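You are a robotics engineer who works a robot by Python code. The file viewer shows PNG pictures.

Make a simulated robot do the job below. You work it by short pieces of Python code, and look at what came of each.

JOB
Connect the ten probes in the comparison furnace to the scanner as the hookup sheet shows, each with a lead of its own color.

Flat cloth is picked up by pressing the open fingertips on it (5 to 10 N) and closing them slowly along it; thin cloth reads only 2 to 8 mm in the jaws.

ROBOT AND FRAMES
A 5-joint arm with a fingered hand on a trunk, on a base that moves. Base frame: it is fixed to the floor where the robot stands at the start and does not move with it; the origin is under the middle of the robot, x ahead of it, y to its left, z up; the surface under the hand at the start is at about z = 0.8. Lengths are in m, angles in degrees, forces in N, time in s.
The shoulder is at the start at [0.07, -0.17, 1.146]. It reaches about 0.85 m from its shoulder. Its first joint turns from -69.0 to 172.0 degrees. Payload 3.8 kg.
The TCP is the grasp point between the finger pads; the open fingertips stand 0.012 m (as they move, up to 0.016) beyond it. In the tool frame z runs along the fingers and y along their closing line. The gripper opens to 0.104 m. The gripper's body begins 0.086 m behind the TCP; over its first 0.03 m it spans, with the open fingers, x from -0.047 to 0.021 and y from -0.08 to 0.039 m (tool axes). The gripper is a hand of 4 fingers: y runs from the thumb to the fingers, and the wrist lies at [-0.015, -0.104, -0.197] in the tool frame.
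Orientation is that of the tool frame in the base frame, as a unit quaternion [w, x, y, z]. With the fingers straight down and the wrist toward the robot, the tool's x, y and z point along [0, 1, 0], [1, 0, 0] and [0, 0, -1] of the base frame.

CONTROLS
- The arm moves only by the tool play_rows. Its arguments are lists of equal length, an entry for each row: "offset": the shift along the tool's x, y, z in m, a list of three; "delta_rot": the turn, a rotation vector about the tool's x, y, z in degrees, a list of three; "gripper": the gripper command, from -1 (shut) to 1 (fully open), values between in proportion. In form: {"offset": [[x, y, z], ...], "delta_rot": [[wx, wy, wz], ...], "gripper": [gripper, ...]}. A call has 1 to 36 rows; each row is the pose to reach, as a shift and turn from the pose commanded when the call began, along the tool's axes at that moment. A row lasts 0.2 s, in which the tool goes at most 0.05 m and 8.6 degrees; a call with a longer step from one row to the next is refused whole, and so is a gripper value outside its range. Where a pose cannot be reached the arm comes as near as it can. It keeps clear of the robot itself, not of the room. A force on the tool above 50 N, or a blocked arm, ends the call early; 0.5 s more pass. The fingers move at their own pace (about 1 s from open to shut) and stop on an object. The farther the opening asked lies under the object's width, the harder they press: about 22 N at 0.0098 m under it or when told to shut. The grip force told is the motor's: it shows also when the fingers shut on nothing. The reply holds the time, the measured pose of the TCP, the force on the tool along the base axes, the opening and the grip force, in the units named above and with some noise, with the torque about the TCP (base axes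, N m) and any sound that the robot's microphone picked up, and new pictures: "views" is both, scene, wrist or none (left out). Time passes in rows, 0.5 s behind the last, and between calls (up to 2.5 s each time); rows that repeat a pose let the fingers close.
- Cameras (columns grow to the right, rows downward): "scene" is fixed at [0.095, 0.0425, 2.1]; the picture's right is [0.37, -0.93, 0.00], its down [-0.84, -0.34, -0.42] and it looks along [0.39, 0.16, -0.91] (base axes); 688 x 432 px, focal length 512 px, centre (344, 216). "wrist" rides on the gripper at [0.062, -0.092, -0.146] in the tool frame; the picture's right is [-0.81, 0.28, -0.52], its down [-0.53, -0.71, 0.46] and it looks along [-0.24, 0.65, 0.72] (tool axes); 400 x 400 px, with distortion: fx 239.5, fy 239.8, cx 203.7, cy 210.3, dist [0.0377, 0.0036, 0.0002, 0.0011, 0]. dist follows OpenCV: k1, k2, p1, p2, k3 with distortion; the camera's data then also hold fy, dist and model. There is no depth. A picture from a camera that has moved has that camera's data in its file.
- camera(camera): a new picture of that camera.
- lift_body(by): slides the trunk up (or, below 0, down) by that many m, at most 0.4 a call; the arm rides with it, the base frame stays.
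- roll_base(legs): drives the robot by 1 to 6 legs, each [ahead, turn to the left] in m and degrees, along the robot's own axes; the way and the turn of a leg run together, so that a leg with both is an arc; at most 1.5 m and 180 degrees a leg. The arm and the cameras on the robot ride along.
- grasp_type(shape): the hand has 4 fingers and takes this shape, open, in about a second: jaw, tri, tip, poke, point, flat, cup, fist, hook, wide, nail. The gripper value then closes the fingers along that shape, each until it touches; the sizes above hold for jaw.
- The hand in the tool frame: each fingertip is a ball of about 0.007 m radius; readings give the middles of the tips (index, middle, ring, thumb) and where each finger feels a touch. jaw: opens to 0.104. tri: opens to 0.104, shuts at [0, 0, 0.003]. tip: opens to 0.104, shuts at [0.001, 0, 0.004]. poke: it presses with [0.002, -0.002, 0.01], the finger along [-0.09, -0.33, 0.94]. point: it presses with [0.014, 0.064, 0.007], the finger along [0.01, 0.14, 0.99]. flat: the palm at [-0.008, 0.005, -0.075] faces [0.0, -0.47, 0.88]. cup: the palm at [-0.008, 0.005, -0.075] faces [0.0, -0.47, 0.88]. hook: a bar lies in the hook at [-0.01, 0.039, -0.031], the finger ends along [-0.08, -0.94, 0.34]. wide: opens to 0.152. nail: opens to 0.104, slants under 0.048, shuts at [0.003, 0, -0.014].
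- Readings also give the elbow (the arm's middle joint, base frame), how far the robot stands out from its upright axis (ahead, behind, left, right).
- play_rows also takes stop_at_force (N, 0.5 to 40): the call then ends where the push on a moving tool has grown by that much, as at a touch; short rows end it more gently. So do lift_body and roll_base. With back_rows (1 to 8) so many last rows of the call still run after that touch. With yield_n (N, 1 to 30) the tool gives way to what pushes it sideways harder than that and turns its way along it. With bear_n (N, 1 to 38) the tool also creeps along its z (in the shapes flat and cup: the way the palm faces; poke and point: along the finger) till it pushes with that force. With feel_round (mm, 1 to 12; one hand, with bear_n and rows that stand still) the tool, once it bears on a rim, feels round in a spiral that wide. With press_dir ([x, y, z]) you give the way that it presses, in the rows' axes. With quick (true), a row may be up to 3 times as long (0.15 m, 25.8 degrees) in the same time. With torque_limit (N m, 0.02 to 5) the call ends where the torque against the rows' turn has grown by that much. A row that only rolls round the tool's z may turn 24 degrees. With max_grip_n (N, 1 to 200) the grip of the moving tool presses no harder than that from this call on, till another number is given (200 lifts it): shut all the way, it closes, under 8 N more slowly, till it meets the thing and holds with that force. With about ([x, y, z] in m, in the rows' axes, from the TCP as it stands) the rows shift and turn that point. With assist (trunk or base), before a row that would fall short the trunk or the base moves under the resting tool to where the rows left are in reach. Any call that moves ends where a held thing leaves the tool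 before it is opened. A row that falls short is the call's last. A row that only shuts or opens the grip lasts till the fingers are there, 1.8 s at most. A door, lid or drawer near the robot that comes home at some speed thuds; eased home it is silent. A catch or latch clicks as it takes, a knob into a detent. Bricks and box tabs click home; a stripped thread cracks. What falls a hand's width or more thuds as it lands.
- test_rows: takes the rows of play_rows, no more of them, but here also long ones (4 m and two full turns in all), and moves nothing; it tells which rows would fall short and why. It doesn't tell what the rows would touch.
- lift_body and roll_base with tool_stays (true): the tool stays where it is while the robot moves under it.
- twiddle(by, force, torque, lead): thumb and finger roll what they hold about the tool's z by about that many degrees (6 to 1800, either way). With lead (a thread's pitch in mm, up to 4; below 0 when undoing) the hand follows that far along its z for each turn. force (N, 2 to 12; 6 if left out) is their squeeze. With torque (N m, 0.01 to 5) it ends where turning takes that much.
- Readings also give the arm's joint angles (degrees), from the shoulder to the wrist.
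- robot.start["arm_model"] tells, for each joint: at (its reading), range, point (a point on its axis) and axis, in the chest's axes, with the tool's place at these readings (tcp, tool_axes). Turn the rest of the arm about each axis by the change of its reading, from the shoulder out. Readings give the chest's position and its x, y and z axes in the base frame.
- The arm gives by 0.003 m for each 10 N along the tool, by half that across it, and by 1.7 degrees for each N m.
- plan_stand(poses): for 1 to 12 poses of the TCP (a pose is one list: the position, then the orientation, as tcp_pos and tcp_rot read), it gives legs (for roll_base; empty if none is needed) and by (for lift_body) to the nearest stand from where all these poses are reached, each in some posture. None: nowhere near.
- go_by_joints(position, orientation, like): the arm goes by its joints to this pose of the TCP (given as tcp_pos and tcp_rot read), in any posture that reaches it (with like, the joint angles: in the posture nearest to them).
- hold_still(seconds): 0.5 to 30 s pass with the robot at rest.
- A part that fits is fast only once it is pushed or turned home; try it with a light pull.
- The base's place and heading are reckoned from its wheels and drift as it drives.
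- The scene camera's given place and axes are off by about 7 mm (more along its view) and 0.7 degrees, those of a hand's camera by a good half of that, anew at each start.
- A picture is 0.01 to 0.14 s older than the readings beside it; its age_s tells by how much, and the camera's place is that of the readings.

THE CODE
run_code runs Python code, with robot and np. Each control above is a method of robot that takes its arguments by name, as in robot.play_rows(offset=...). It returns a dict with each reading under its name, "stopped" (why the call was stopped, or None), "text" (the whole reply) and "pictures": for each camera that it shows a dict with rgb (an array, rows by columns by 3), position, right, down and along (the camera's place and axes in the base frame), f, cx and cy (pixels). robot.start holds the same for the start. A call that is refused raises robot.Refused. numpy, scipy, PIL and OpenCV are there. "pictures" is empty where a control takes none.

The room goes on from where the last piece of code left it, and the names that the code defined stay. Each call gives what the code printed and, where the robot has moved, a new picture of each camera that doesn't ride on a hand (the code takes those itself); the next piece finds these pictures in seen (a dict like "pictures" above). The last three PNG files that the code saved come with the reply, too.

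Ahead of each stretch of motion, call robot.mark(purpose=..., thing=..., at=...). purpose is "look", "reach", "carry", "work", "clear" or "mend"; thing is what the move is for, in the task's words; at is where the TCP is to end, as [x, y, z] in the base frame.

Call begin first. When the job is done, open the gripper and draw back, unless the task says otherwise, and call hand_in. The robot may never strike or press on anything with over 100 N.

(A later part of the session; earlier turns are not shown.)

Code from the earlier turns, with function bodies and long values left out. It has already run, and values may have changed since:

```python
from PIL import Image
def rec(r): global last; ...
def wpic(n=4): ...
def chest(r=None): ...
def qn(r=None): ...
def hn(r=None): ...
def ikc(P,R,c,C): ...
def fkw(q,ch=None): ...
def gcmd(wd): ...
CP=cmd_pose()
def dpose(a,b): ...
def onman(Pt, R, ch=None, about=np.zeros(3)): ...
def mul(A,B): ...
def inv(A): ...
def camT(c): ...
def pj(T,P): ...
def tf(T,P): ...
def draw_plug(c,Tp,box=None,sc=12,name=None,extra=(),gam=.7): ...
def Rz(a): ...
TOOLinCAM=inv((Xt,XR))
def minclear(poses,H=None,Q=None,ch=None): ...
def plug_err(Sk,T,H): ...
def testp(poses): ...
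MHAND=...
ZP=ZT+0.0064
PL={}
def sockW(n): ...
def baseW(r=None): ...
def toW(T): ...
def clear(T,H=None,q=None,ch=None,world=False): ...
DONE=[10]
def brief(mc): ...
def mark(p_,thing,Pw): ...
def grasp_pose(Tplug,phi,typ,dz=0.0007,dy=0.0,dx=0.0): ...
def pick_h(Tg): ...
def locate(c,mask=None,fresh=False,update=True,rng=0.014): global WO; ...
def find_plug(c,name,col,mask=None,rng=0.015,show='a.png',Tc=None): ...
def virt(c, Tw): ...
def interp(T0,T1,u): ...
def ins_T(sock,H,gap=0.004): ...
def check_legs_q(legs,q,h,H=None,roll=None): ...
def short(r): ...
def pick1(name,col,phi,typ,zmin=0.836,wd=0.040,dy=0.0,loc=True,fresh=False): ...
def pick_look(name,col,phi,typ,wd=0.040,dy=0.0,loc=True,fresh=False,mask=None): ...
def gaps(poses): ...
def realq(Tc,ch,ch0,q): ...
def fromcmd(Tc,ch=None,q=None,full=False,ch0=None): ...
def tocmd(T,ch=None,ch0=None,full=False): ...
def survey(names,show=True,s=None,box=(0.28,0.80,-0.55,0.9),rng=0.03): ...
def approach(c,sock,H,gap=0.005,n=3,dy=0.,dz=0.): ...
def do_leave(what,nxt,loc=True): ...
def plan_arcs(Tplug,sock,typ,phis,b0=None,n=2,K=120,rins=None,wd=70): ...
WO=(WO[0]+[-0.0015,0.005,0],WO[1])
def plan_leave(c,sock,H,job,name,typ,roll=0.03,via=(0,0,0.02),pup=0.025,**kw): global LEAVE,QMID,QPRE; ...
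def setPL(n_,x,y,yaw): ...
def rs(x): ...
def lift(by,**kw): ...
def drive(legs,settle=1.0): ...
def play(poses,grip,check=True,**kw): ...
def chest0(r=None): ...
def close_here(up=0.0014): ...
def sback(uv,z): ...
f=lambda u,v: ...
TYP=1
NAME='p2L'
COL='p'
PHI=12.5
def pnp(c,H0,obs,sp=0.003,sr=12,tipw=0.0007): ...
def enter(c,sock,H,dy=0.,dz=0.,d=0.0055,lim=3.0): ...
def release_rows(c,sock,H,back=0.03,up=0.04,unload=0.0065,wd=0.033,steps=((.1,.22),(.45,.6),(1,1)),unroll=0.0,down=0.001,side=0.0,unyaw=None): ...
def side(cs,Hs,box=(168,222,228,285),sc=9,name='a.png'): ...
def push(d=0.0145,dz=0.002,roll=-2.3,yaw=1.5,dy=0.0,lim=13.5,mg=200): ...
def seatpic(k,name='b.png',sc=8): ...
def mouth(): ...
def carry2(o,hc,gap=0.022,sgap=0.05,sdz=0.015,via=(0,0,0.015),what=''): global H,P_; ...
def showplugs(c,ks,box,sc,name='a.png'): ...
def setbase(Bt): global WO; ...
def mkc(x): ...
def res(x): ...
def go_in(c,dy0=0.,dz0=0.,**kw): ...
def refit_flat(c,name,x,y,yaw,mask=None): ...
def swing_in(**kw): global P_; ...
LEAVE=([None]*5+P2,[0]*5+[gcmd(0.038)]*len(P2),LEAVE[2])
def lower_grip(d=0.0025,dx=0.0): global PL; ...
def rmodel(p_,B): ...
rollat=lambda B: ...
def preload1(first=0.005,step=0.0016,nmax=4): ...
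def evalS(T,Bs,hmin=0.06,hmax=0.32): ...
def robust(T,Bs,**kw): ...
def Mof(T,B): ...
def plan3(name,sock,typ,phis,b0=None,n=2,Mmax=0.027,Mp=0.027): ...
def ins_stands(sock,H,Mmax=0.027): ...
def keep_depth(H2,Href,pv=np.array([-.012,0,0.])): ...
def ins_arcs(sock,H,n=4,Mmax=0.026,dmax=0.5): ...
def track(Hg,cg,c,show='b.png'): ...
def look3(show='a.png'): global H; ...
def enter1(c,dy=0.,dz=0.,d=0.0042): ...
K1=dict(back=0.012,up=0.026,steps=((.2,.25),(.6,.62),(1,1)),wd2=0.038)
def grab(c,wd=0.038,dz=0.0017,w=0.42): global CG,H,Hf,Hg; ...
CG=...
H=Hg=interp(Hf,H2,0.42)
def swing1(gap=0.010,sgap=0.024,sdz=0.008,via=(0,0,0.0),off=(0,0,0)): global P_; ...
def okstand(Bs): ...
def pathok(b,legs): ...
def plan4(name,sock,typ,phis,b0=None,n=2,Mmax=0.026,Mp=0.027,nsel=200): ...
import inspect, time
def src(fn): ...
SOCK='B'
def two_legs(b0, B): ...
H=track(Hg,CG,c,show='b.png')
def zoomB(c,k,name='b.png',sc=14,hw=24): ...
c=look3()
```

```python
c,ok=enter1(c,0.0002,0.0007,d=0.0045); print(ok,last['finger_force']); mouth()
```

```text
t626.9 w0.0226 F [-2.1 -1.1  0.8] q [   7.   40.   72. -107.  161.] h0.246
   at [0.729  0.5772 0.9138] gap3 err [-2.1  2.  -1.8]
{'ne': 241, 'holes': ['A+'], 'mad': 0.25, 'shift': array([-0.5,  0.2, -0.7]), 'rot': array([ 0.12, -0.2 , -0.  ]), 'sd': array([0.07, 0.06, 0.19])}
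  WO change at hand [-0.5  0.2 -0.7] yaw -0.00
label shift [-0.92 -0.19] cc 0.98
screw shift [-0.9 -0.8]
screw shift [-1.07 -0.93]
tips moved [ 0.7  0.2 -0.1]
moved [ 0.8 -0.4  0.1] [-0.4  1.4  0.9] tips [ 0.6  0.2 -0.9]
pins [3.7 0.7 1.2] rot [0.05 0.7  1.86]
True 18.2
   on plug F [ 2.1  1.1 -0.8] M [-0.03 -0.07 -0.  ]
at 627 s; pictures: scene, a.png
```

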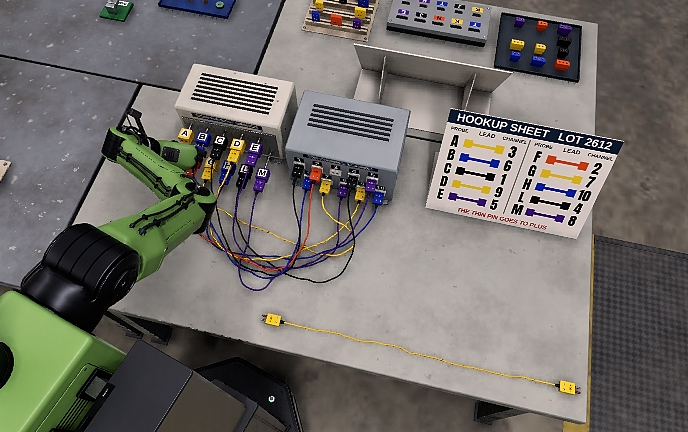

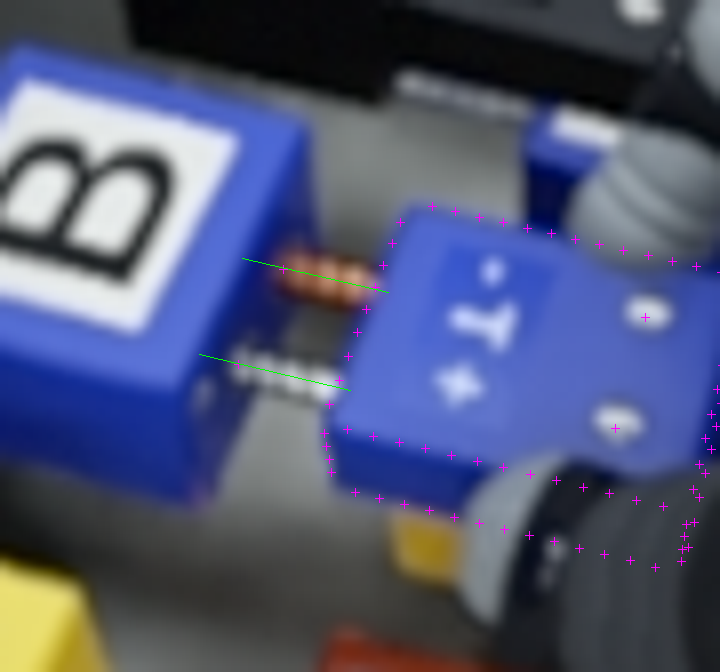

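```python
r=push(d=0.020,dz=0,roll=0,yaw=-2.5,dy=0.0025,lim=15); print(r['stopped'],r.get('sounds'),[l for l in r['text'].split('\n') if 'ound' in l or 'heard' in l]); mouth(); c=seatpic(SOCK)
```

```text
gaps 2
t629.4 STOPPED: stopped in row 10: the force on the tool changed by as much as was asked; the commanded pose now lies on the row's line, as far along as the tool got w0.0234 F [-1.7 -1.3 -2.2] q [  11.   40.   66. -106.  159.] h0.246
    stopped in row 10 : the force on the tool changed by as much as was asked; the commanded pose now lies on the row's line, as far along as the tool got
   at [0.7366 0.5781 0.9139] gap5 err [-14.7   0.3  -2. ]
   grip 21.9 torque [-0.05 -0.    0.05] [0.0041, 0.0185, 0.0037] [0.0018, -0.0166, 0.002]
stopped in row 10: the force on the tool changed by as much as was asked; the commanded pose now lies on the row's line, as far along as the tool got None []
   on plug F [1.7 1.3 2.2] M [ 0.04  0.08 -0.09]
{'ne': 230, 'holes': ['A+'], 'mad': 0.33, 'shift': array([ 0.1,  0.3, -0.9]), 'rot': array([ 0.11, -0.14, -0.02]), 'sd': array([0.07, 0.08, 0.21])}
  WO change at hand [ 0.1  0.3 -0.9] yaw -0.02
tool-based pins [12.6  1.1 -0.2] [-0.17  2.22 -0.6 ]
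at 629 s; pictures: scene, b.png
```

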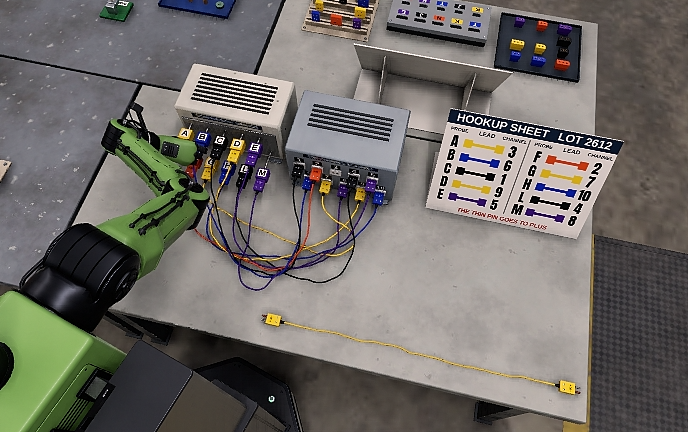

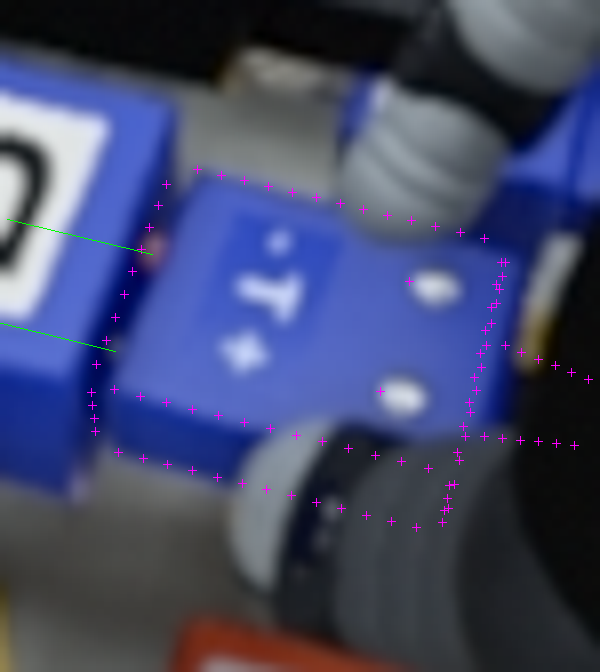

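```python
print(r['text'][:1500])
r=rec(robot.hold_still(seconds=1.0)); short(r); mouth()
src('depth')
H=track(Hg,CG,c,show='a.png'); print(plug_err(sockW(SOCK),mul(c['Tw'],TOOLinCAM),H))
```

```text
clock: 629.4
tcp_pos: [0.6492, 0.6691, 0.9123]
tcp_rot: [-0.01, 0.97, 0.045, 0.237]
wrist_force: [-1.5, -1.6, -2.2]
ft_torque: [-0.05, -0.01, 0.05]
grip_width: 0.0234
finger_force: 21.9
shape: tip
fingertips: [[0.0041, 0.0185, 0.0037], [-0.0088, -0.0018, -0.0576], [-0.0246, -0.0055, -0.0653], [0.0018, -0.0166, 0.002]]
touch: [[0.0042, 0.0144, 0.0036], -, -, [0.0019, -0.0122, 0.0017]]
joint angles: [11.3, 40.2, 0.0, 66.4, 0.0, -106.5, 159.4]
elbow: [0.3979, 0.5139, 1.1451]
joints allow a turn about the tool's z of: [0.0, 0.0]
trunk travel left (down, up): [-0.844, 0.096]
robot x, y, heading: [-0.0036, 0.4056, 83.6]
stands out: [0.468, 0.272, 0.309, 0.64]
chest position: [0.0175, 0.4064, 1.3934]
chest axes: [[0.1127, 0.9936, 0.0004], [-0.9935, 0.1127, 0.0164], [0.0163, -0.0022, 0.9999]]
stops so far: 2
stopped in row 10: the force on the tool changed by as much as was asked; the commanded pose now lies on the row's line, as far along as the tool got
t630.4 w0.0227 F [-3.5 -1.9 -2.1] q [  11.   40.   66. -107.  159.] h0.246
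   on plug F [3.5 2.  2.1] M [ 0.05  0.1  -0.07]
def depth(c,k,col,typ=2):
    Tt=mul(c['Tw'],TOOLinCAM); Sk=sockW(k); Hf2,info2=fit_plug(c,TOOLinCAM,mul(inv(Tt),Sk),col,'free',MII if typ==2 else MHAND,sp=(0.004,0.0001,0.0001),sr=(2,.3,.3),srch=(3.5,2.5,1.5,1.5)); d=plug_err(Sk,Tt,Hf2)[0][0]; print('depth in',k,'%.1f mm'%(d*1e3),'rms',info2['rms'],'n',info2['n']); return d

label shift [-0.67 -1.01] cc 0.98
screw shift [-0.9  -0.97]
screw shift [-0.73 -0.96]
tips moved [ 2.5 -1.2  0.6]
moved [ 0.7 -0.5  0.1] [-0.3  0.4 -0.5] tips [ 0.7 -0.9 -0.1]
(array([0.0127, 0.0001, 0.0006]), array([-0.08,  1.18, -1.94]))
at 630 s; pictures: scene, a.png
```

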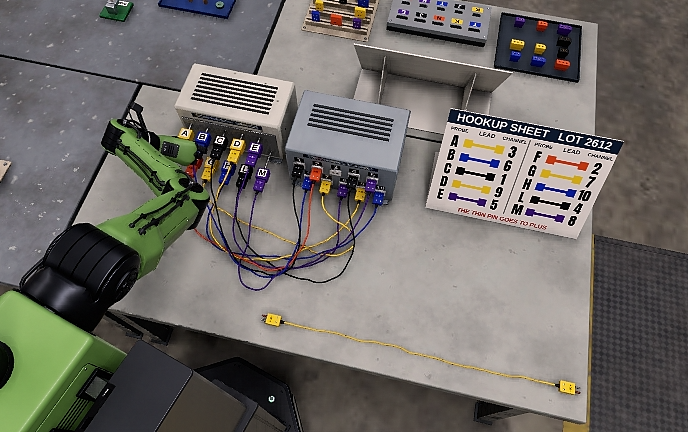

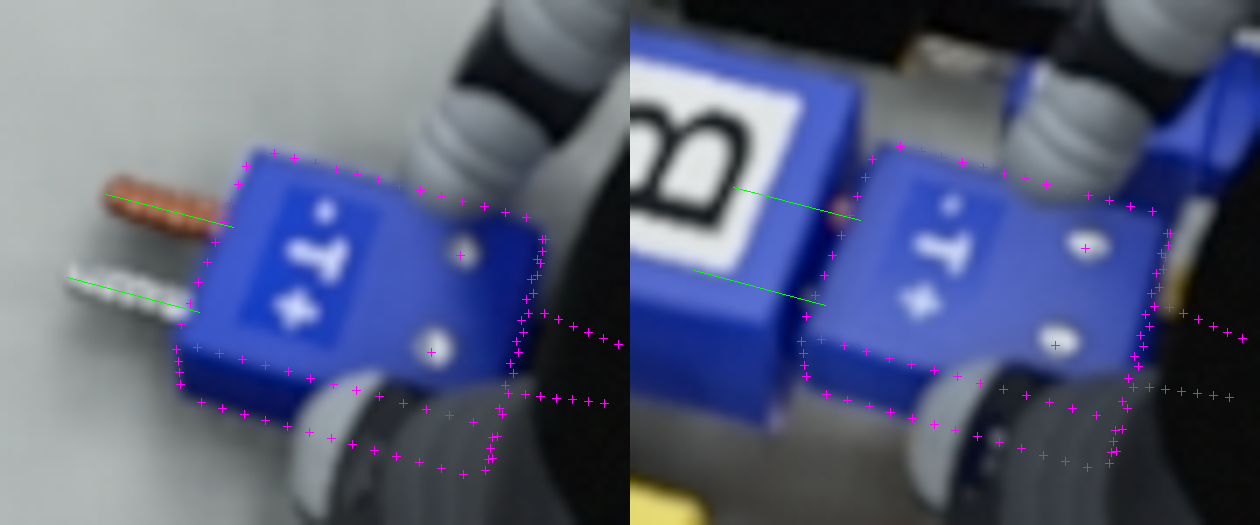

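```python
r=push(d=0.0125,dz=-0.0012,roll=0,yaw=1.0,dy=-0.0012,lim=16); print([l for l in r['text'].split('\n') if 'ound' in l or 'heard' in l]); mouth(); c=seatpic(SOCK)
```

```text
gaps 2
t632.4 STOPPED: stopped in row 6: the force on the tool changed by as much as was asked; the commanded pose now lies on the row's line, as far along as the tool got w0.0211 F [-0.5 -0.5  4.8] q [  12.   40.   65. -105.  158.] h0.246 HEARD snap
    stopped in row 6 : the force on the tool changed by as much as was asked; the commanded pose now lies on the row's line, as far along as the tool got
   at [0.7442 0.5782 0.9134] gap3 err [-8.6 -0.1 -1. ]
   grip 22.0 torque [-0.02 -0.06  0.05] [0.0002, 0.0176, 0.0029] [0.0001, -0.0161, 0.0019]
['heard: snap']
   on plug F [ 0.5  0.5 -4.8] M [ 0.01 -0.05 -0.06]
{'ne': 228, 'holes': ['A+'], 'mad': 0.29, 'shift': array([-0.2,  0.1, -0.3]), 'rot': array([ 0.14, -0.26,  0.03]), 'sd': array([0.06, 0.07, 0.19])}
  WO change at hand [-0.2  0.1 -0.3] yaw 0.03
tool-based pins [18.4 -0.3  0.1] [-0.25  1.43 -1.21]
at 632 s; pictures: scene, b.png
```

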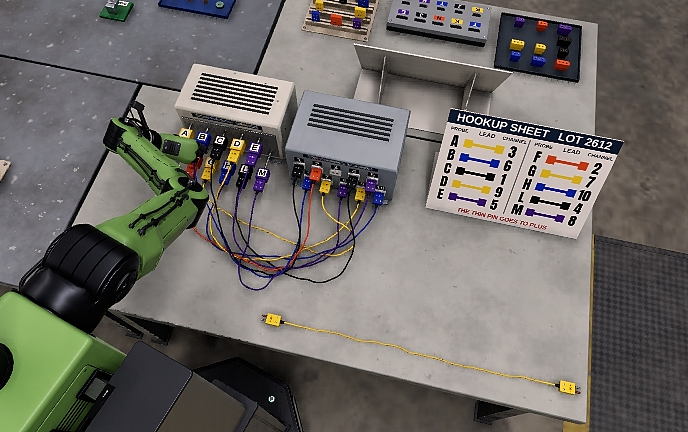

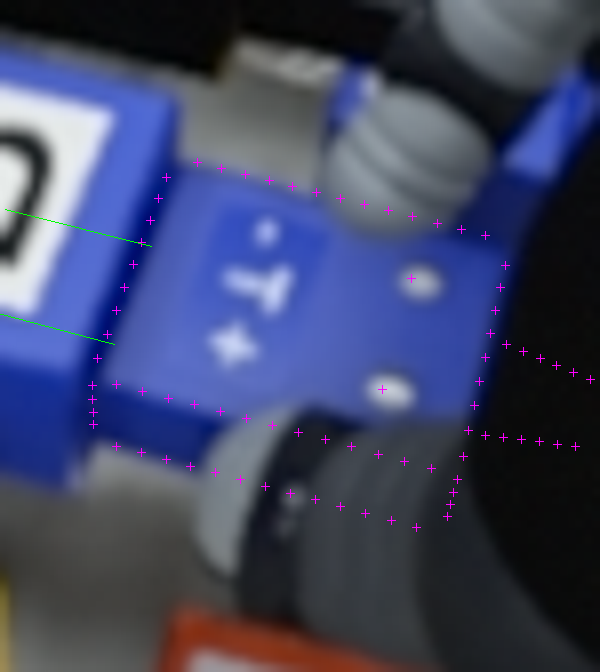

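```python
DONE.append('B'); print(DONE)
survey({'y3L':None,'y3R':None})
t0=time.time(); out=plan4('y3L','A',1,[16,22,28],n=3); print(time.time()-t0)
```

```text
[10, 'G', 'M', 'L', 'H', 9, 7, 8, 4, 'E', 5, 6, 1, 2, 'F', 'D', 'C', 'B']
y3L score 0.60 [0.367 0.269] yaw 88
y3R score 0.62 [ 0.368 -0.468] yaw -92
phi 16 11 ins [ 0.055   0.5087 61.5   ] [ 0.085   0.5887 67.5   ] 3568 pick [-0.38   -0.4194  0.    ] [  0.06     0.7506 129.    ]
0 c65 phi16 [[0.0, -40.71], [-0.19, 1.16]] [-0.1, 0.3, 36.0] h0.110 M24 q[-28, 31, 133, -70, 67] Dx1.2 Sl-0.7 
      then [[0.3, 29.92]] [0.08, 0.53, 66.0] h0.268 M4 q[12, 36, 69, -107, 146] Dx-0.3 Sl-0.8 roll 0.016
1 c65 phi16 [[0.0, -40.18], [-0.23, 6.62]] [-0.12, 0.27, 42.0] h0.101 M23 q[-28, 37, 133, -73, 77] Dx1.4 Sl-0.9 
      then [[0.35, 23.21]] [0.08, 0.55, 66.0] h0.304 M4 q[11, 35, 64, -100, 147] Dx-0.3 Sl-0.9 roll 0.016
2 c67 phi16 [[0.0, -35.12], [-0.28, 10.57]] [-0.14, 0.21, 51.0] h0.089 M23 q[-27, 42, 134, -79, 87] Dx1.5 Sl-1.2 
      then [[0.4, 12.69]] [0.07, 0.55, 64.5] h0.262 M10 q[12, 37, 70, -107, 144] Dx-0.3 Sl-0.8 roll 0.022
phi 22 34 ins [ 0.04    0.4487 63.    ] [ 0.085   0.5887 75.    ] 3403 pick [-0.38   -0.4194  0.    ] [  0.06     0.7506 132.    ]
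3 c63 phi22 [[0.0, -27.19], [-0.3, 2.64]] [-0.14, 0.18, 51.0] h0.076 M23 q[-24, 39, 134, -76, 87] Dx1.5 Sl-1.1 
      then [[0.43, 17.41]] [0.07, 0.55, 69.0] h0.307 M8 q[6, 37, 65, -97, 154] Dx-0.2 Sl-1.1 roll 0.020
4 c64 phi22 [[0.0, -29.22], [-0.25, -4.33]] [-0.12, 0.24, 42.0] h0.099 M23 q[-26, 32, 132, -68, 75] Dx1.3 Sl-0.7 
      then [[0.35, 27.81]] [0.07, 0.53, 70.5] h0.305 M6 q[8, 37, 63, -97, 154] Dx-0.3 Sl-1.1 roll 0.019
5 c65 phi22 [[0.0, -40.11], [-0.24, 0.56]] [-0.14, 0.27, 36.0] h0.223 M25 q[-20, 20, 105, -44, 59] Dx0.8 Sl-0.3 
      then [[0.35, 32.11]] [0.07, 0.55, 69.0] h0.307 M8 q[6, 37, 65, -97, 154] Dx-0.2 Sl-1.1 roll 0.020
phi 28 50 ins [ 0.025   0.4087 66.    ] [ 0.085   0.5887 79.5   ] 3002 pick [-0.38   -0.4194  3.    ] [  0.06     0.7506 132.    ]
6 c64 phi28 [[0.0, -20.37], [-0.33, -4.18]] [-0.14, 0.15, 51.0] h0.062 M23 q[-22, 36, 134, -74, 87] Dx1.4 Sl-1.0 
      then [[0.43, 21.56]] [0.05, 0.53, 73.5] h0.304 M15 q[3, 40, 65, -95, 161] Dx-0.2 Sl-1.2 roll 0.023
7 c65 phi28 [[0.0, -29.12], [-0.28, -1.43]] [-0.14, 0.21, 45.0] h0.112 M18 q[-26, 34, 126, -59, 83] Dx1.1 Sl-0.6 
      then [[0.4, 24.69]] [0.07, 0.55, 70.5] h0.285 M4 q[1, 40, 73, -100, 160] Dx-0.0 Sl-1.2 roll 0.019
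8 c66 phi28 [[0.0, -29.45], [-0.37, -1.1]] [-0.2, 0.15, 45.0] h0.180 M26 q[-10, 21, 102, -50, 68] Dx0.9 Sl-0.4 
      then [[0.48, 23.28]] [0.05, 0.55, 69.0] h0.256 M14 q[3, 41, 77, -104, 158] Dx-0.1 Sl-1.1 roll 0.025
61.19172477722168
at 632 s; pictures: a.png
```

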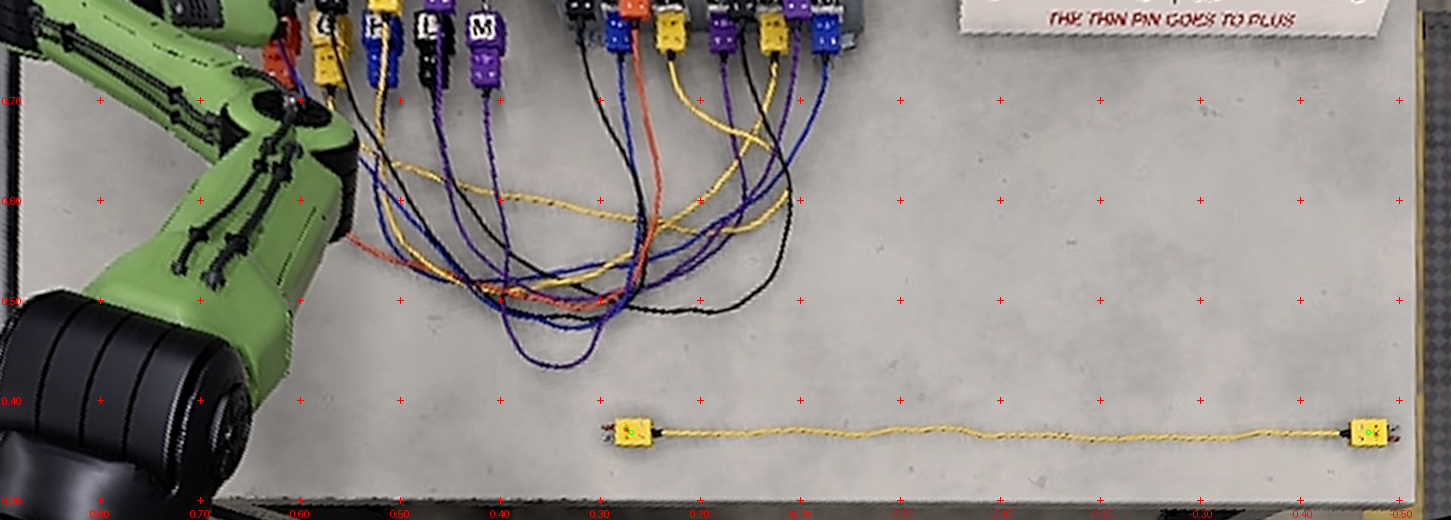

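```python
c=wpic(4); locate(c,MHAND)
plan_leave(c,'B',H,out[7],'y3L',1,roll=0.039,unload=0.001,side=-0.0003,unyaw=0,down=-0.0025,wd=0.033,via=(-0.015,0,0.02),**K1)
print('QPRE',QPRE.round(0),'QMID',QMID.round(0))
check_legs_q(LEAVE[2],QMID,hn(),None,0.02)
for T,g in list(zip(LEAVE[0],LEAVE[1])):
    print(tf(WO,T[0]).round(3),round(g,2),brief(clear(T)))
```

```text
{'ne': 220, 'holes': ['A+', 'A-'], 'mad': 0.3, 'shift': array([ 0. ,  0. , -0.3]), 'rot': array([ 0.12, -0.23, -0.02]), 'sd': array([0.06, 0.07, 0.2 ])}
  WO change at hand [ 0.   0.  -0.3] yaw -0.02
pre: h0.112 turn [ 0.01 -0.88 -0.48] q [-26.  37. 131. -63.  85.] clear {'table': (0.028, 1)}
safe q [-26.  37. 131. -63.  85.] target [-26.  37. 131. -63.  85.]
legs [[0.0, -29.123], [-0.281, -1.428]] end [-0.1401  0.2109 44.9837] hand [[0.47, 0.71, 0.97], [0.53, 0.6, 0.97], [0.57, 0.47, 0.97], [0.47, 0.36, 0.97], [0.37, 0.26, 0.97]] leg dist 0.486 max bx 0.056 clear {}
release clear {'probeU': (0.018, 1, 0), 'probeL': (0.048, 1, 0), 'plugs': (-0.002, 1, 0)} 
swing 21 [ -26.   37.   76. -113.   85.] [  8.  42. 131. -63. 157.] {'probeU': (0.04, 1, 0), 'plugs': (0.021, 1, 0)}
  path [[0.732, 0.578, 0.943], [0.728, 0.581, 0.944], [0.666, 0.618, 0.955], [0.589, 0.651, 0.97], [0.513, 0.689, 0.979], [0.449, 0.718, 0.981], [0.449, 0.718, 0.981]]
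26 every row is in reach
gaps [3, 5, 7, 9, 10, 8, 3, 2]
QPRE [-26.  37. 131. -63.  85.] QMID [-26.  37. 131. -63.  85.]
legs [[0.0, -29.123], [-0.281, -1.428]] end [-0.1401  0.2109 44.9837] hand [[0.45, 0.72, 0.98], [0.52, 0.61, 0.98], [0.55, 0.48, 0.98], [0.46, 0.38, 0.98], [0.36, 0.27, 0.98]] leg dist 0.486 max bx 0.056 clear {}
[0.744 0.578 0.917] -1 {'probeU': (0.018, 1), 'probeL': (0.048, 1), 'plugs': (-0.002, 1)}
[0.744 0.578 0.917] -0.37 {'probeU': (0.018, 1), 'probeL': (0.048, 1), 'plugs': (-0.002, 1)}
[0.741 0.578 0.923] -0.37 {'probeU': (0.021, 1), 'probeL': (0.055, 1), 'plugs': (0.002, 1)}
[0.737 0.578 0.933] -0.37 {'probeU': (0.028, 1), 'plugs': (0.011, 1)}
[0.732 0.578 0.943] -0.37 {'probeU': (0.036, 1), 'plugs': (0.02, 1)}
[0.728 0.581 0.944] -0.27 {'probeU': (0.04, 1), 'plugs': (0.021, 1)}
[0.721 0.588 0.945] -0.27 {'probeU': (0.047, 0), 'plugs': (0.022, 0)}
[0.709 0.596 0.947] -0.27 {'probeU': (0.057, 0), 'plugs': (0.025, 0)}
[0.695 0.604 0.949] -0.27 {'plugs': (0.032, 0)}
[0.681 0.611 0.952] -0.27 {'plugs': (0.041, 0)}
[0.666 0.618 0.955] -0.27 {'plugs': (0.053, 0)}
[0.65  0.625 0.958] -0.27 {}
[0.635 0.631 0.961] -0.27 {}
[0.62  0.638 0.964] -0.27 {}
[0.604 0.645 0.968] -0.27 {}
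[0.589 0.651 0.97 ] -0.27 {}
[0.574 0.659 0.973] -0.27 {}
[0.559 0.666 0.975] -0.27 {}
[0.543 0.674 0.977] -0.27 {}
[0.528 0.681 0.978] -0.27 {}
[0.513 0.689 0.979] -0.27 {}
[0.497 0.697 0.98 ] -0.27 {}
[0.481 0.704 0.98 ] -0.27 {}
[0.465 0.712 0.98 ] -0.27 {}
[0.455 0.716 0.981] -0.27 {}
[0.449 0.718 0.981] -0.27 {}
at 632 s; pictures: scene
```

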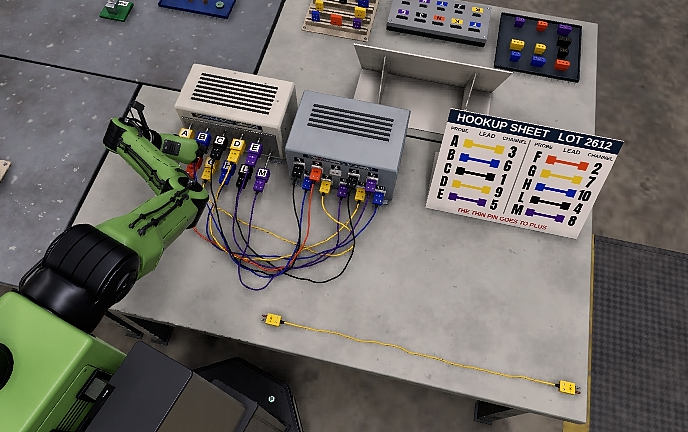

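```python
c=do_leave('blue plug seated in probe B','left plug of the last yellow lead',loc=False)
print(baseW(),hn(),qn().round(0))
```

```text
t634.4 w0.0324 F [-1.  1.  0.] q [  10.   41.   73. -112.  159.] h0.246
   at [0.7315 0.5812 0.9402] gap2 err [-0.2  2.9 -2.7]
t639.0 w0.0368 F [ 0.1 -0.1  0.8] q [-26.  36. 131. -64.  85.] h0.246
   at [0.4519 0.7215 0.9831] gap7 err [2.6 3.2 1.7]
t643.0 w0.0368 F [-0.6 -0.5  0.1] q [-30.  43. 133. -62.  92.] h0.246
   at [0.3731 0.2819 0.9873] gap27
  base [-0.1393  0.2161 45.0345] roll 0.0145 pitch 0.0251 poff [-3. -1. -2.]
[-0.1393  0.2161 45.0345] 0.24600000000000002 [-30.  44. 133. -62.  93.]
at 644 s; pictures: scene, b.png
```

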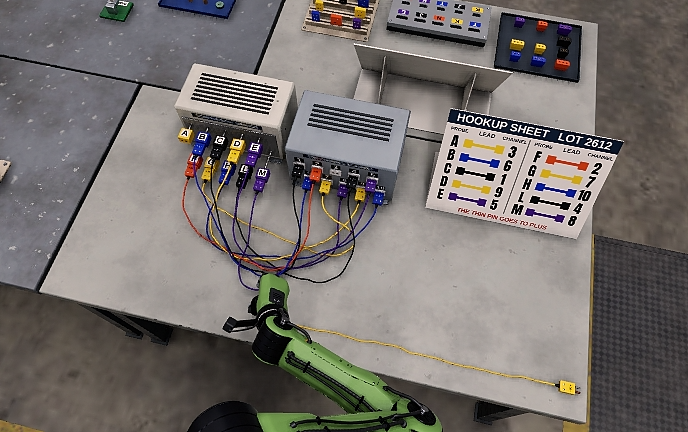

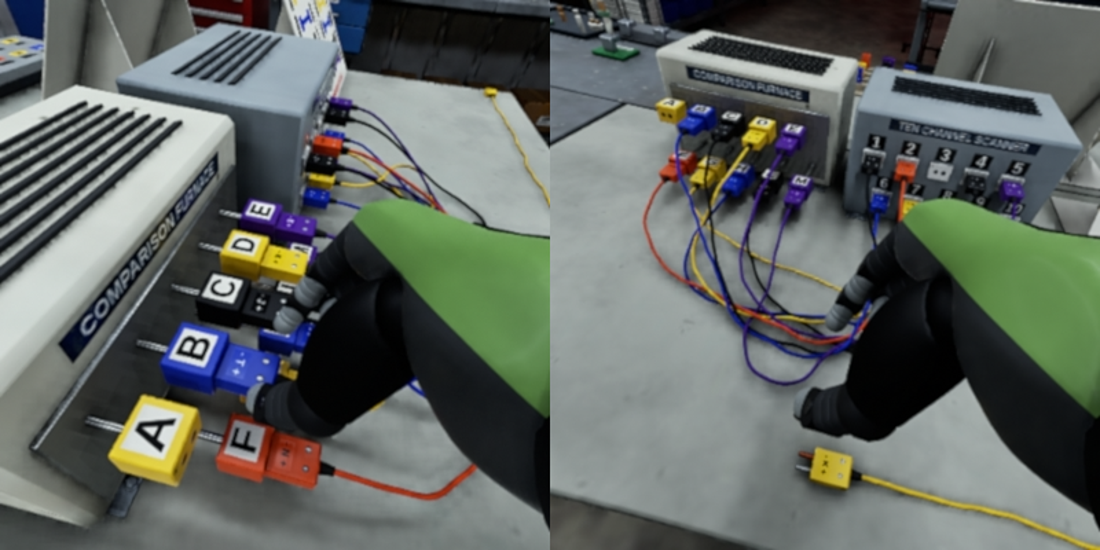

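```python
c=wpic(6); c['Tw']=mul(WO,camT(c))
PL['y3L']=find_plug(c,'y3L','y',rng=0.025)
Tg=grasp_pose(PL['y3L'],PHI,TYP,dz=0.0005); print(PHI,TYP,pick_h(Tg),hn(),toW(fkw(qn()))[0])
Tgv=virt(c,toW(Tg)); ch=chest()
for hh in (0.06,0.08,0.095,0.11,0.13):
    ch2=(ch[0]+ch[1][:,2]*(hh-hn()),ch[1])
    T1=onman(*Tgv,ch2); q=ikc(*T1,*ch2)[0]
    print(hh,dpose(T1,Tgv)[1],q.round(1),brief(clear(T1,None,q,ch2)))
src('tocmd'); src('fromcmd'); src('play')
```

```text
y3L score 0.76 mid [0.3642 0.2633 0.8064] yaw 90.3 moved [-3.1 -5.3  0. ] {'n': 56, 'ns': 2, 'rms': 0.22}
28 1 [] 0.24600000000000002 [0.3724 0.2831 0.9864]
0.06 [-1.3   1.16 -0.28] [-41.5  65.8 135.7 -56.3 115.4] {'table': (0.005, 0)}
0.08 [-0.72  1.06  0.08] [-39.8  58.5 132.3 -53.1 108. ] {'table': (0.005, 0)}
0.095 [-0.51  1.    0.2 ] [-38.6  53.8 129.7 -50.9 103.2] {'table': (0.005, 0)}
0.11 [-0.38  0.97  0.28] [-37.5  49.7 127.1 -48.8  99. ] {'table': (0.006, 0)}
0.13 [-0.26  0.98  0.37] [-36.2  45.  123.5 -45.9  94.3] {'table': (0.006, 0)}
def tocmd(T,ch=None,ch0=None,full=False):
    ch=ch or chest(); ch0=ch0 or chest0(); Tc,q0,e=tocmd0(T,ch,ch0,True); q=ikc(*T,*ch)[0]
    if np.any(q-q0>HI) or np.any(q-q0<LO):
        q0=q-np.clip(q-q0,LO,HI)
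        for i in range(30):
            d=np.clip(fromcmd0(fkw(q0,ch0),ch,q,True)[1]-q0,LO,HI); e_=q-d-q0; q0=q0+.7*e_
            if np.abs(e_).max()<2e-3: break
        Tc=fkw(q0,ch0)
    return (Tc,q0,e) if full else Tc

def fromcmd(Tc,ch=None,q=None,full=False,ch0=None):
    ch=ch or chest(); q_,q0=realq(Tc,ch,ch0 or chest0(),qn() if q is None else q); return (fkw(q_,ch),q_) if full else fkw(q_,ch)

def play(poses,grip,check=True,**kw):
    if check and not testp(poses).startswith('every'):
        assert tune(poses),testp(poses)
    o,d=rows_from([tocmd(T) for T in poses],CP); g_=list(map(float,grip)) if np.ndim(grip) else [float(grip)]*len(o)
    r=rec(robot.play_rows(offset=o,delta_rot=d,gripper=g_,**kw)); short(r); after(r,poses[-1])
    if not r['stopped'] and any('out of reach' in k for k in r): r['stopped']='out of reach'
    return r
at 644 s; pictures: a.png
```

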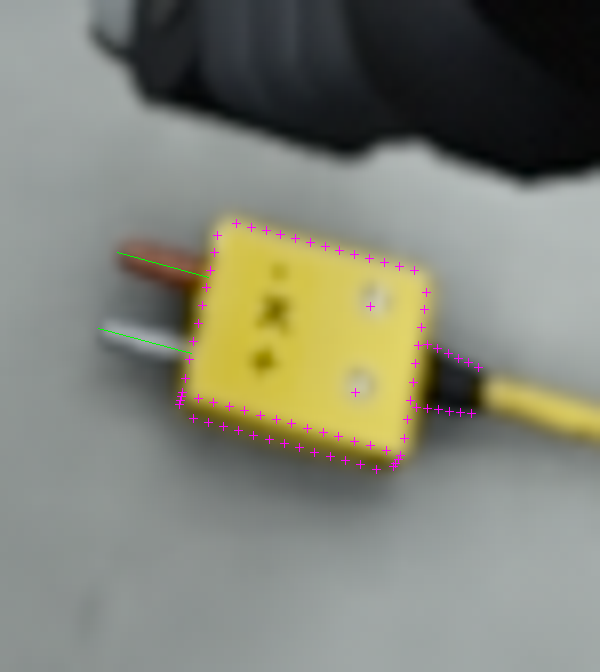

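```python
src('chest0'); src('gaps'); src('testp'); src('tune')
ch=chest(); c0=chest0()
for hh in (0.095,0.11,0.12,0.13,0.15):
    ch2=(ch[0]+ch[1][:,2]*(hh-hn()),ch[1]); c02=(c0[0]+[0,0,hh-hn()],c0[1])
    T1=onman(*Tgv,ch2); q=ikc(*T1,*ch2)[0]; Tc,q0,e=tocmd(T1,ch2,c02,True)
    qq=realq((CP[0]+[0,0,hh-hn()],CP[1]),ch2,c02,qn())[0]
    print(hh,dpose(T1,Tgv)[1],q.round(1),q0.round(1),'gap',np.linalg.norm(Tc[0]-T1[0]).round(4),'hover q',qq.round(0),toW(fkw(qq,ch2))[0])
```

```text
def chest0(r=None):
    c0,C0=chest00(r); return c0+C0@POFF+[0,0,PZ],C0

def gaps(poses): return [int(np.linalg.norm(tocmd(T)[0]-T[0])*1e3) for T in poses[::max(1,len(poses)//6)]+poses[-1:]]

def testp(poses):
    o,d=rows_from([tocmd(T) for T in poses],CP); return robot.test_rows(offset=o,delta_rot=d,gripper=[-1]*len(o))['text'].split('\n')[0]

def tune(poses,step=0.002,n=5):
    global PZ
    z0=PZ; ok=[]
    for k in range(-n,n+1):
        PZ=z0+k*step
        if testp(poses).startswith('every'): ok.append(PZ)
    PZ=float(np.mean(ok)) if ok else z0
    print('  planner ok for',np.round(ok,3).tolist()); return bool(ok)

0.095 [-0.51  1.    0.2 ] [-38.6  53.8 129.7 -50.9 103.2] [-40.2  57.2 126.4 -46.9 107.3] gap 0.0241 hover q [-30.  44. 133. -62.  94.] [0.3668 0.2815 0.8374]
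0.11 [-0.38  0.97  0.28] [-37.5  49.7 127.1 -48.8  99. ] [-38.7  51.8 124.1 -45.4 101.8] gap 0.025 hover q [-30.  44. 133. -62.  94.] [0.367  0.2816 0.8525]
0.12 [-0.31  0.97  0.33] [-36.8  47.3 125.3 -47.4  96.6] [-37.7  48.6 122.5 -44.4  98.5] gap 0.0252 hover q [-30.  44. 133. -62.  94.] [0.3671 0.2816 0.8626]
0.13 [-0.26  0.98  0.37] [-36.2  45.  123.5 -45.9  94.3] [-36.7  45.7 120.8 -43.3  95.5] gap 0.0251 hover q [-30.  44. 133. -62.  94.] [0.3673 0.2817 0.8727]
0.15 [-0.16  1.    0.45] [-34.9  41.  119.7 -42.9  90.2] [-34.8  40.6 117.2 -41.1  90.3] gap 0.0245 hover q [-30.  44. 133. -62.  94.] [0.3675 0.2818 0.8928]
at 644 s; pictures: none, as the robot has not moved
```

```python
c=pick1(NAME,COL,PHI,TYP,zmin=0.845,wd=0.038,loc=False)
```

```text
h exact [] by -0.141
t646.1 w0.0368 F [ 0.6  0.2 -0.8] q [-30.  44. 132. -62.  93.] h0.104
   at [0.3697 0.2829 0.8458] gap24 err [-3.4  1.  -0.1]
y3L score 0.14 mid [0.3524 0.2774 0.8064] yaw 90.7 moved [-11.8  14.1   0. ] {'n': 1, 'ns': 0, 'rms': 0.0}
to go [-16.7 -13.7 -30.8] [0.96 1.42 3.73] off-square [-0.15  0.5   0.18] M24 {'table': (0.004, 0)}
at 646 s; pictures: scene, a.png
```

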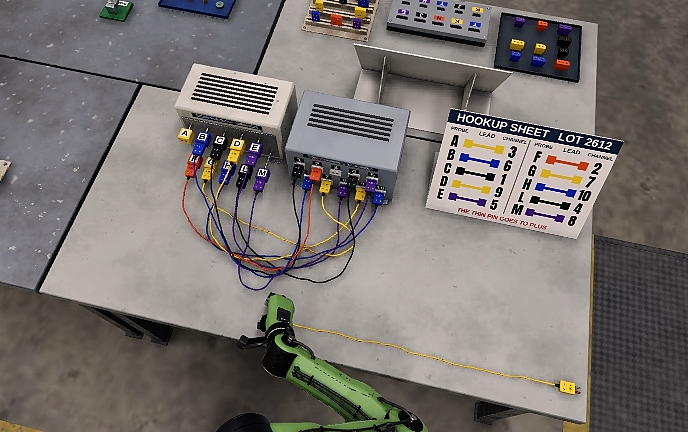

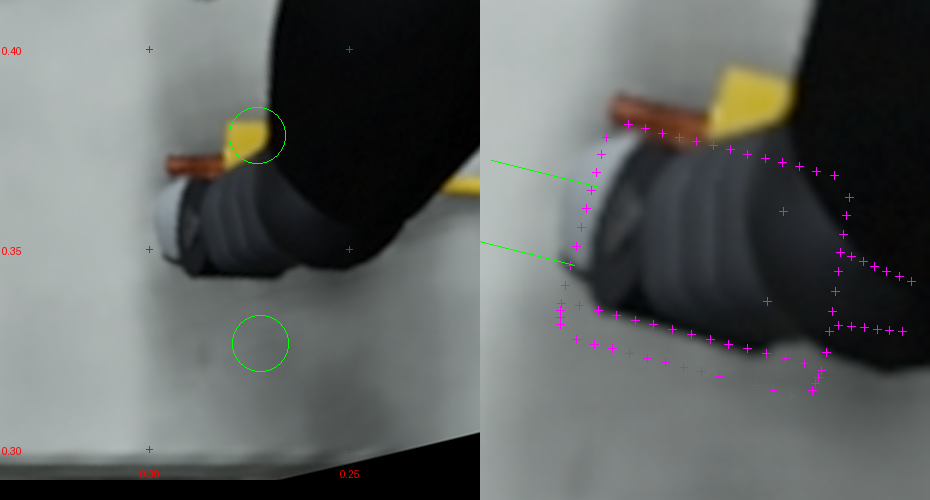

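```python
setPL('y3L',0.3642,0.2633,90.3)
draw_plug(c,mul(inv(c['Tw']),PL['y3L']),sc=8,name='a.png')
Tg=toW(grasp_pose(PL['y3L'],PHI,TYP,dz=0.001)); Tn=mul(c['Tw'],TOOLinCAM); print((dpose(Tg,Tn)[0]*1e3).round(1),dpose(Tg,Tn)[1])
```

```text
[ -4.9 -27.8 -30.8] [0.96 1.42 3.37]
at 646 s; pictures: a.png
```

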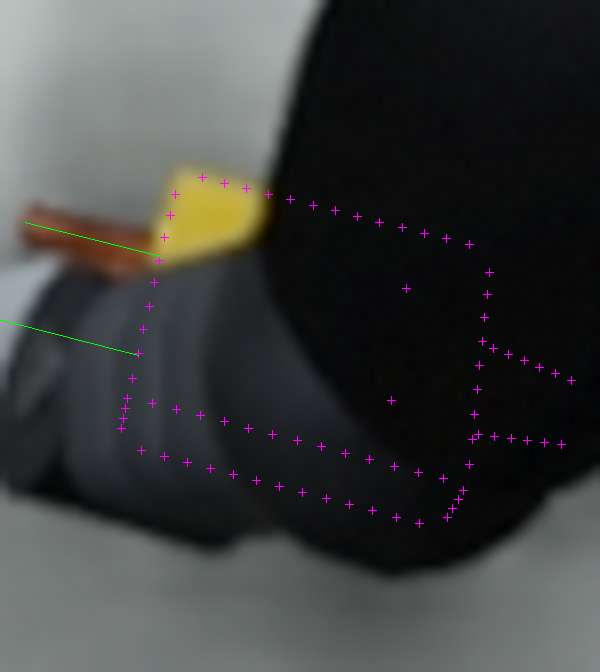

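```python
T0=fromcmd(CP); T1=virt(c,toW(grasp_pose(PL['y3L'],PHI,TYP,dz=0.012))); P_=[]
for ul,uz in ((.2,.1),(.5,.3),(.78,.55),(.95,.82),(1,1)):
    T=interp(T0,T1,ul); P_.append(onman(np.r_[T[0][:2],T0[0][2]+uz*(T1[0][2]-T0[0][2])],T[1]))
print(gaps(P_),testp(P_),brief(minclear(P_)))
r=play(P_,gcmd(0.038))
c=pick_look(NAME,COL,PHI,TYP,wd=0.038,loc=False)
```

```text
[23, 24, 24, 24, 24, 24] every row is in reach {'table': (0.015, 0, 4)}
t647.4 w0.0368 F [0.2 0.1 0.5] q [-38.  53. 129. -50. 103.] h0.104
   at [0.3619 0.2543 0.8258] gap25 err [ 0.1  0.4 -1.2]
y3L score 0.68 mid [0.364  0.2643 0.8064] yaw 91.1 moved [-0.2  1.   0. ] {'n': 39, 'ns': 2, 'rms': 0.3}
to go [  2.4   0.7 -10.3] [ 0.3  -0.98  0.58] off-square [-0.21  0.47  0.11] M25 {'table': (0.005, 0)}
at 647 s; pictures: scene, a.png
```

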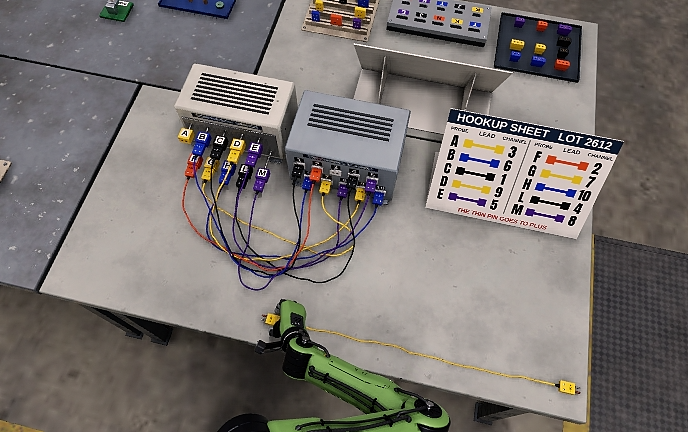

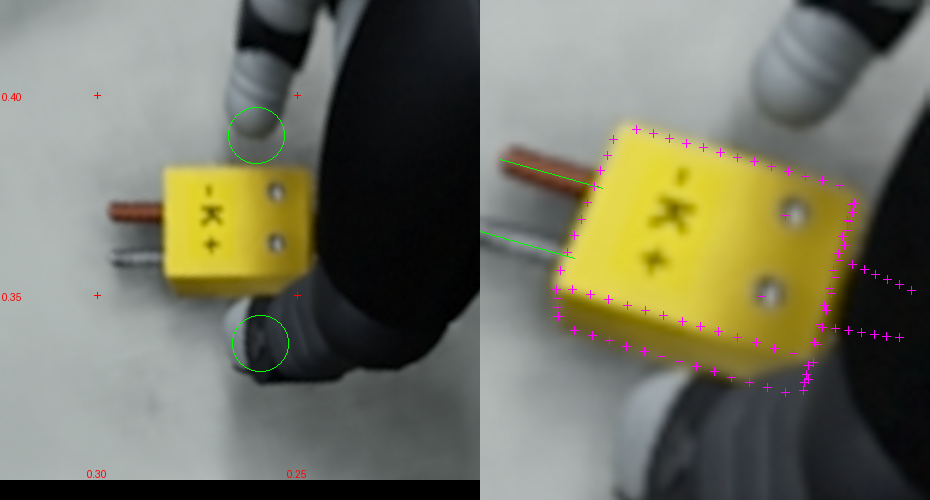

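```python
ok=grab(c,dz=0.0006); print(ok)
```

```text
t650.0 w0.0235 F [-0.1 -0.5  1.2] q [-37.  50. 127. -48.  99.] h0.104
   at [0.3643 0.2563 0.8139] gap27 err [ 0.1  1.7 -2.4]
grip 8.1
{'n': 30, 'ns': 2, 'rms': 0.35} tool z 0.8148 in-hand offset [ 0.1  0.1 -0.3] rot [-0.41 -0.28  0.69]
True [[-23.3, -19.0, 5.2], [-23.4, 17.5, 6.5]]
in-hand offset [-0.8  2.3  3.3] rot [-0.12 -0.22  0.55] {'n': 30, 'ns': 2, 'rms': 0.36} tips in plug frame [[-22.5, -21.1, 1.7], [-22.7, 15.4, 2.8]]
True
at 650 s; pictures: scene, a.png, b.png
```

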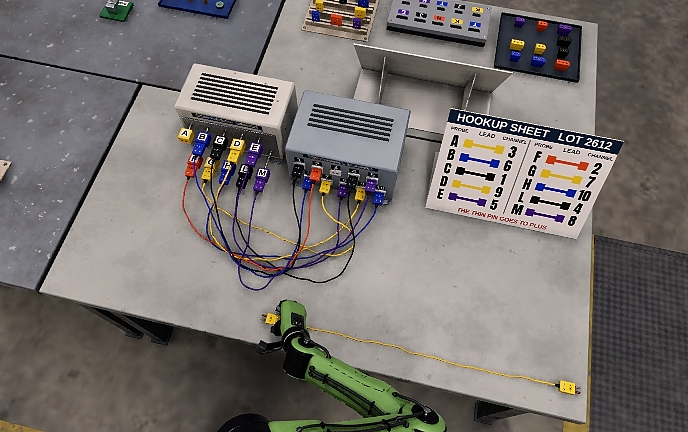

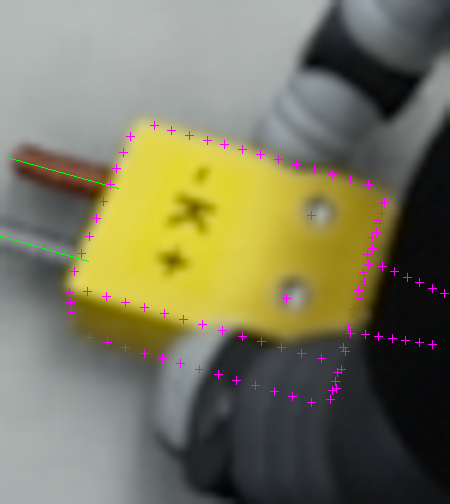

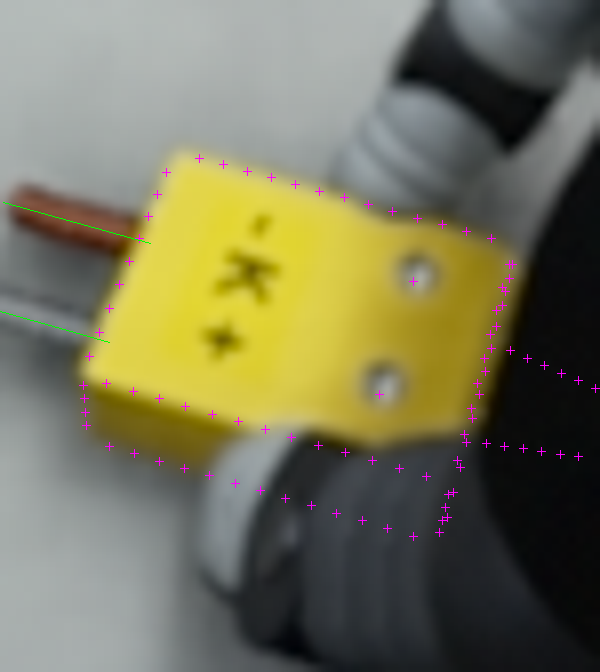

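```python
SOCK='A'; o2=ins_arcs('A',H,n=5)
for o in o2[:3]: check_legs_q([o[0]],qn(),o[2],H,0.019)
```

```text
0 c29 [ 0.37 28.  ] [0.05, 0.53, 73.03] h0.301 M22 q[4, 40, 64, -95, 161] Dx-0.2 Sl-1.2 roll 0.025 dh 0.019
1 c29 [ 0.39 25.  ] [0.07, 0.54, 70.03] h0.272 M5 q[2, 40, 74, -102, 159] Dx-0.1 Sl-1.1 roll 0.020 dh 0.022
legs [[0.37, 28.0]] end [ 0.0493  0.5303 73.0345] hand [[0.36, 0.24, 1.01], [0.45, 0.5, 1.01], [0.48, 0.78, 1.01]] leg dist 0.400 max bx 0.049 clear {}
legs [[0.39, 25.0]] end [ 0.0685  0.5426 70.0345] hand [[0.36, 0.24, 0.99], [0.46, 0.5, 0.99], [0.51, 0.77, 0.99]] leg dist 0.378 max bx 0.068 clear {}
at 650 s; pictures: none, as the robot has not moved
```

```python
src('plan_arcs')
R_=Rz(-97); Tt_=(np.array([0.41,0.05,ZP])+R_@[.017,0,0],R_)
t0=time.time(); oo=plan_arcs(Tt_,3,2,[32,35],b0=o2[1][1],K=60); print(time.time()-t0)
```

```text
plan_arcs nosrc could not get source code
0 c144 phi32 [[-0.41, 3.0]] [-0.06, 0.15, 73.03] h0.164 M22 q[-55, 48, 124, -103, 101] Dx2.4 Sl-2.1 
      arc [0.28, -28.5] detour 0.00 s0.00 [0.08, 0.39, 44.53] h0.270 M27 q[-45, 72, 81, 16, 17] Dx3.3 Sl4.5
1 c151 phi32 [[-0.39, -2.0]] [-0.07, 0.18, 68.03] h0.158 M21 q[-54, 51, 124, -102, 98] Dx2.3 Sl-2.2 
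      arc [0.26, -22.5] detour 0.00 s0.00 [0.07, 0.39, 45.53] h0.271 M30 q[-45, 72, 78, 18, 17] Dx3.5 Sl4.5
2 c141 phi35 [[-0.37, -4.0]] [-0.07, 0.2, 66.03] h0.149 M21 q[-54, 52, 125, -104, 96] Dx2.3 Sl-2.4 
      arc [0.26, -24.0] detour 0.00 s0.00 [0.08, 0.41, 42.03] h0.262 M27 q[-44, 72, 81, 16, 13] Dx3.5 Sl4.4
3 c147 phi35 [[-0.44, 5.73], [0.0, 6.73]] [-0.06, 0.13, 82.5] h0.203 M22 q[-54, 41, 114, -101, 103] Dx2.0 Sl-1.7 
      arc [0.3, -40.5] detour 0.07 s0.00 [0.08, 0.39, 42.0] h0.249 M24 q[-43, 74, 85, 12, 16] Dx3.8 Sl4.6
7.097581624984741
at 650 s; pictures: none, as the robot has not moved
```

```python
o=o2[1]; mark('carry','yellow plug to probe A',ins_T('A',H,0.004)[0])
r=lift(o[2]-hn()); print(r['finger_force'],r['grip_width'])
if not r['stopped'] and r['grip_width']>0.02:
    r=drive([o[0]]); print(r['stopped'],r['finger_force'],r['grip_width'])
c=wpic(4); Image.fromarray(c['rgb'].astype(np.uint8)).resize((800,800),Image.BICUBIC).save('a.png')
```

```text
t652.6 w0.0246 F [ 0.4 -0.2 -0.1] q [-37.  50. 127. -48.  98.] h0.273
   at [0.367  0.2583 0.9807] gap31 err [ 2.8  2.  -1.7]
7.7 0.0246
t655.8 w0.0237 F [ 0.1  0.6 -0.5] q [-38.  51. 127. -49. 100.] h0.272
   at [0.5021 0.7638 0.9867] gap1
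  base [ 0.066   0.5425 69.9345] roll 0.0168 pitch 0.0001 poff [-2. -4. -0.]
None 8.0 0.023
at 657 s; pictures: scene, a.png
```

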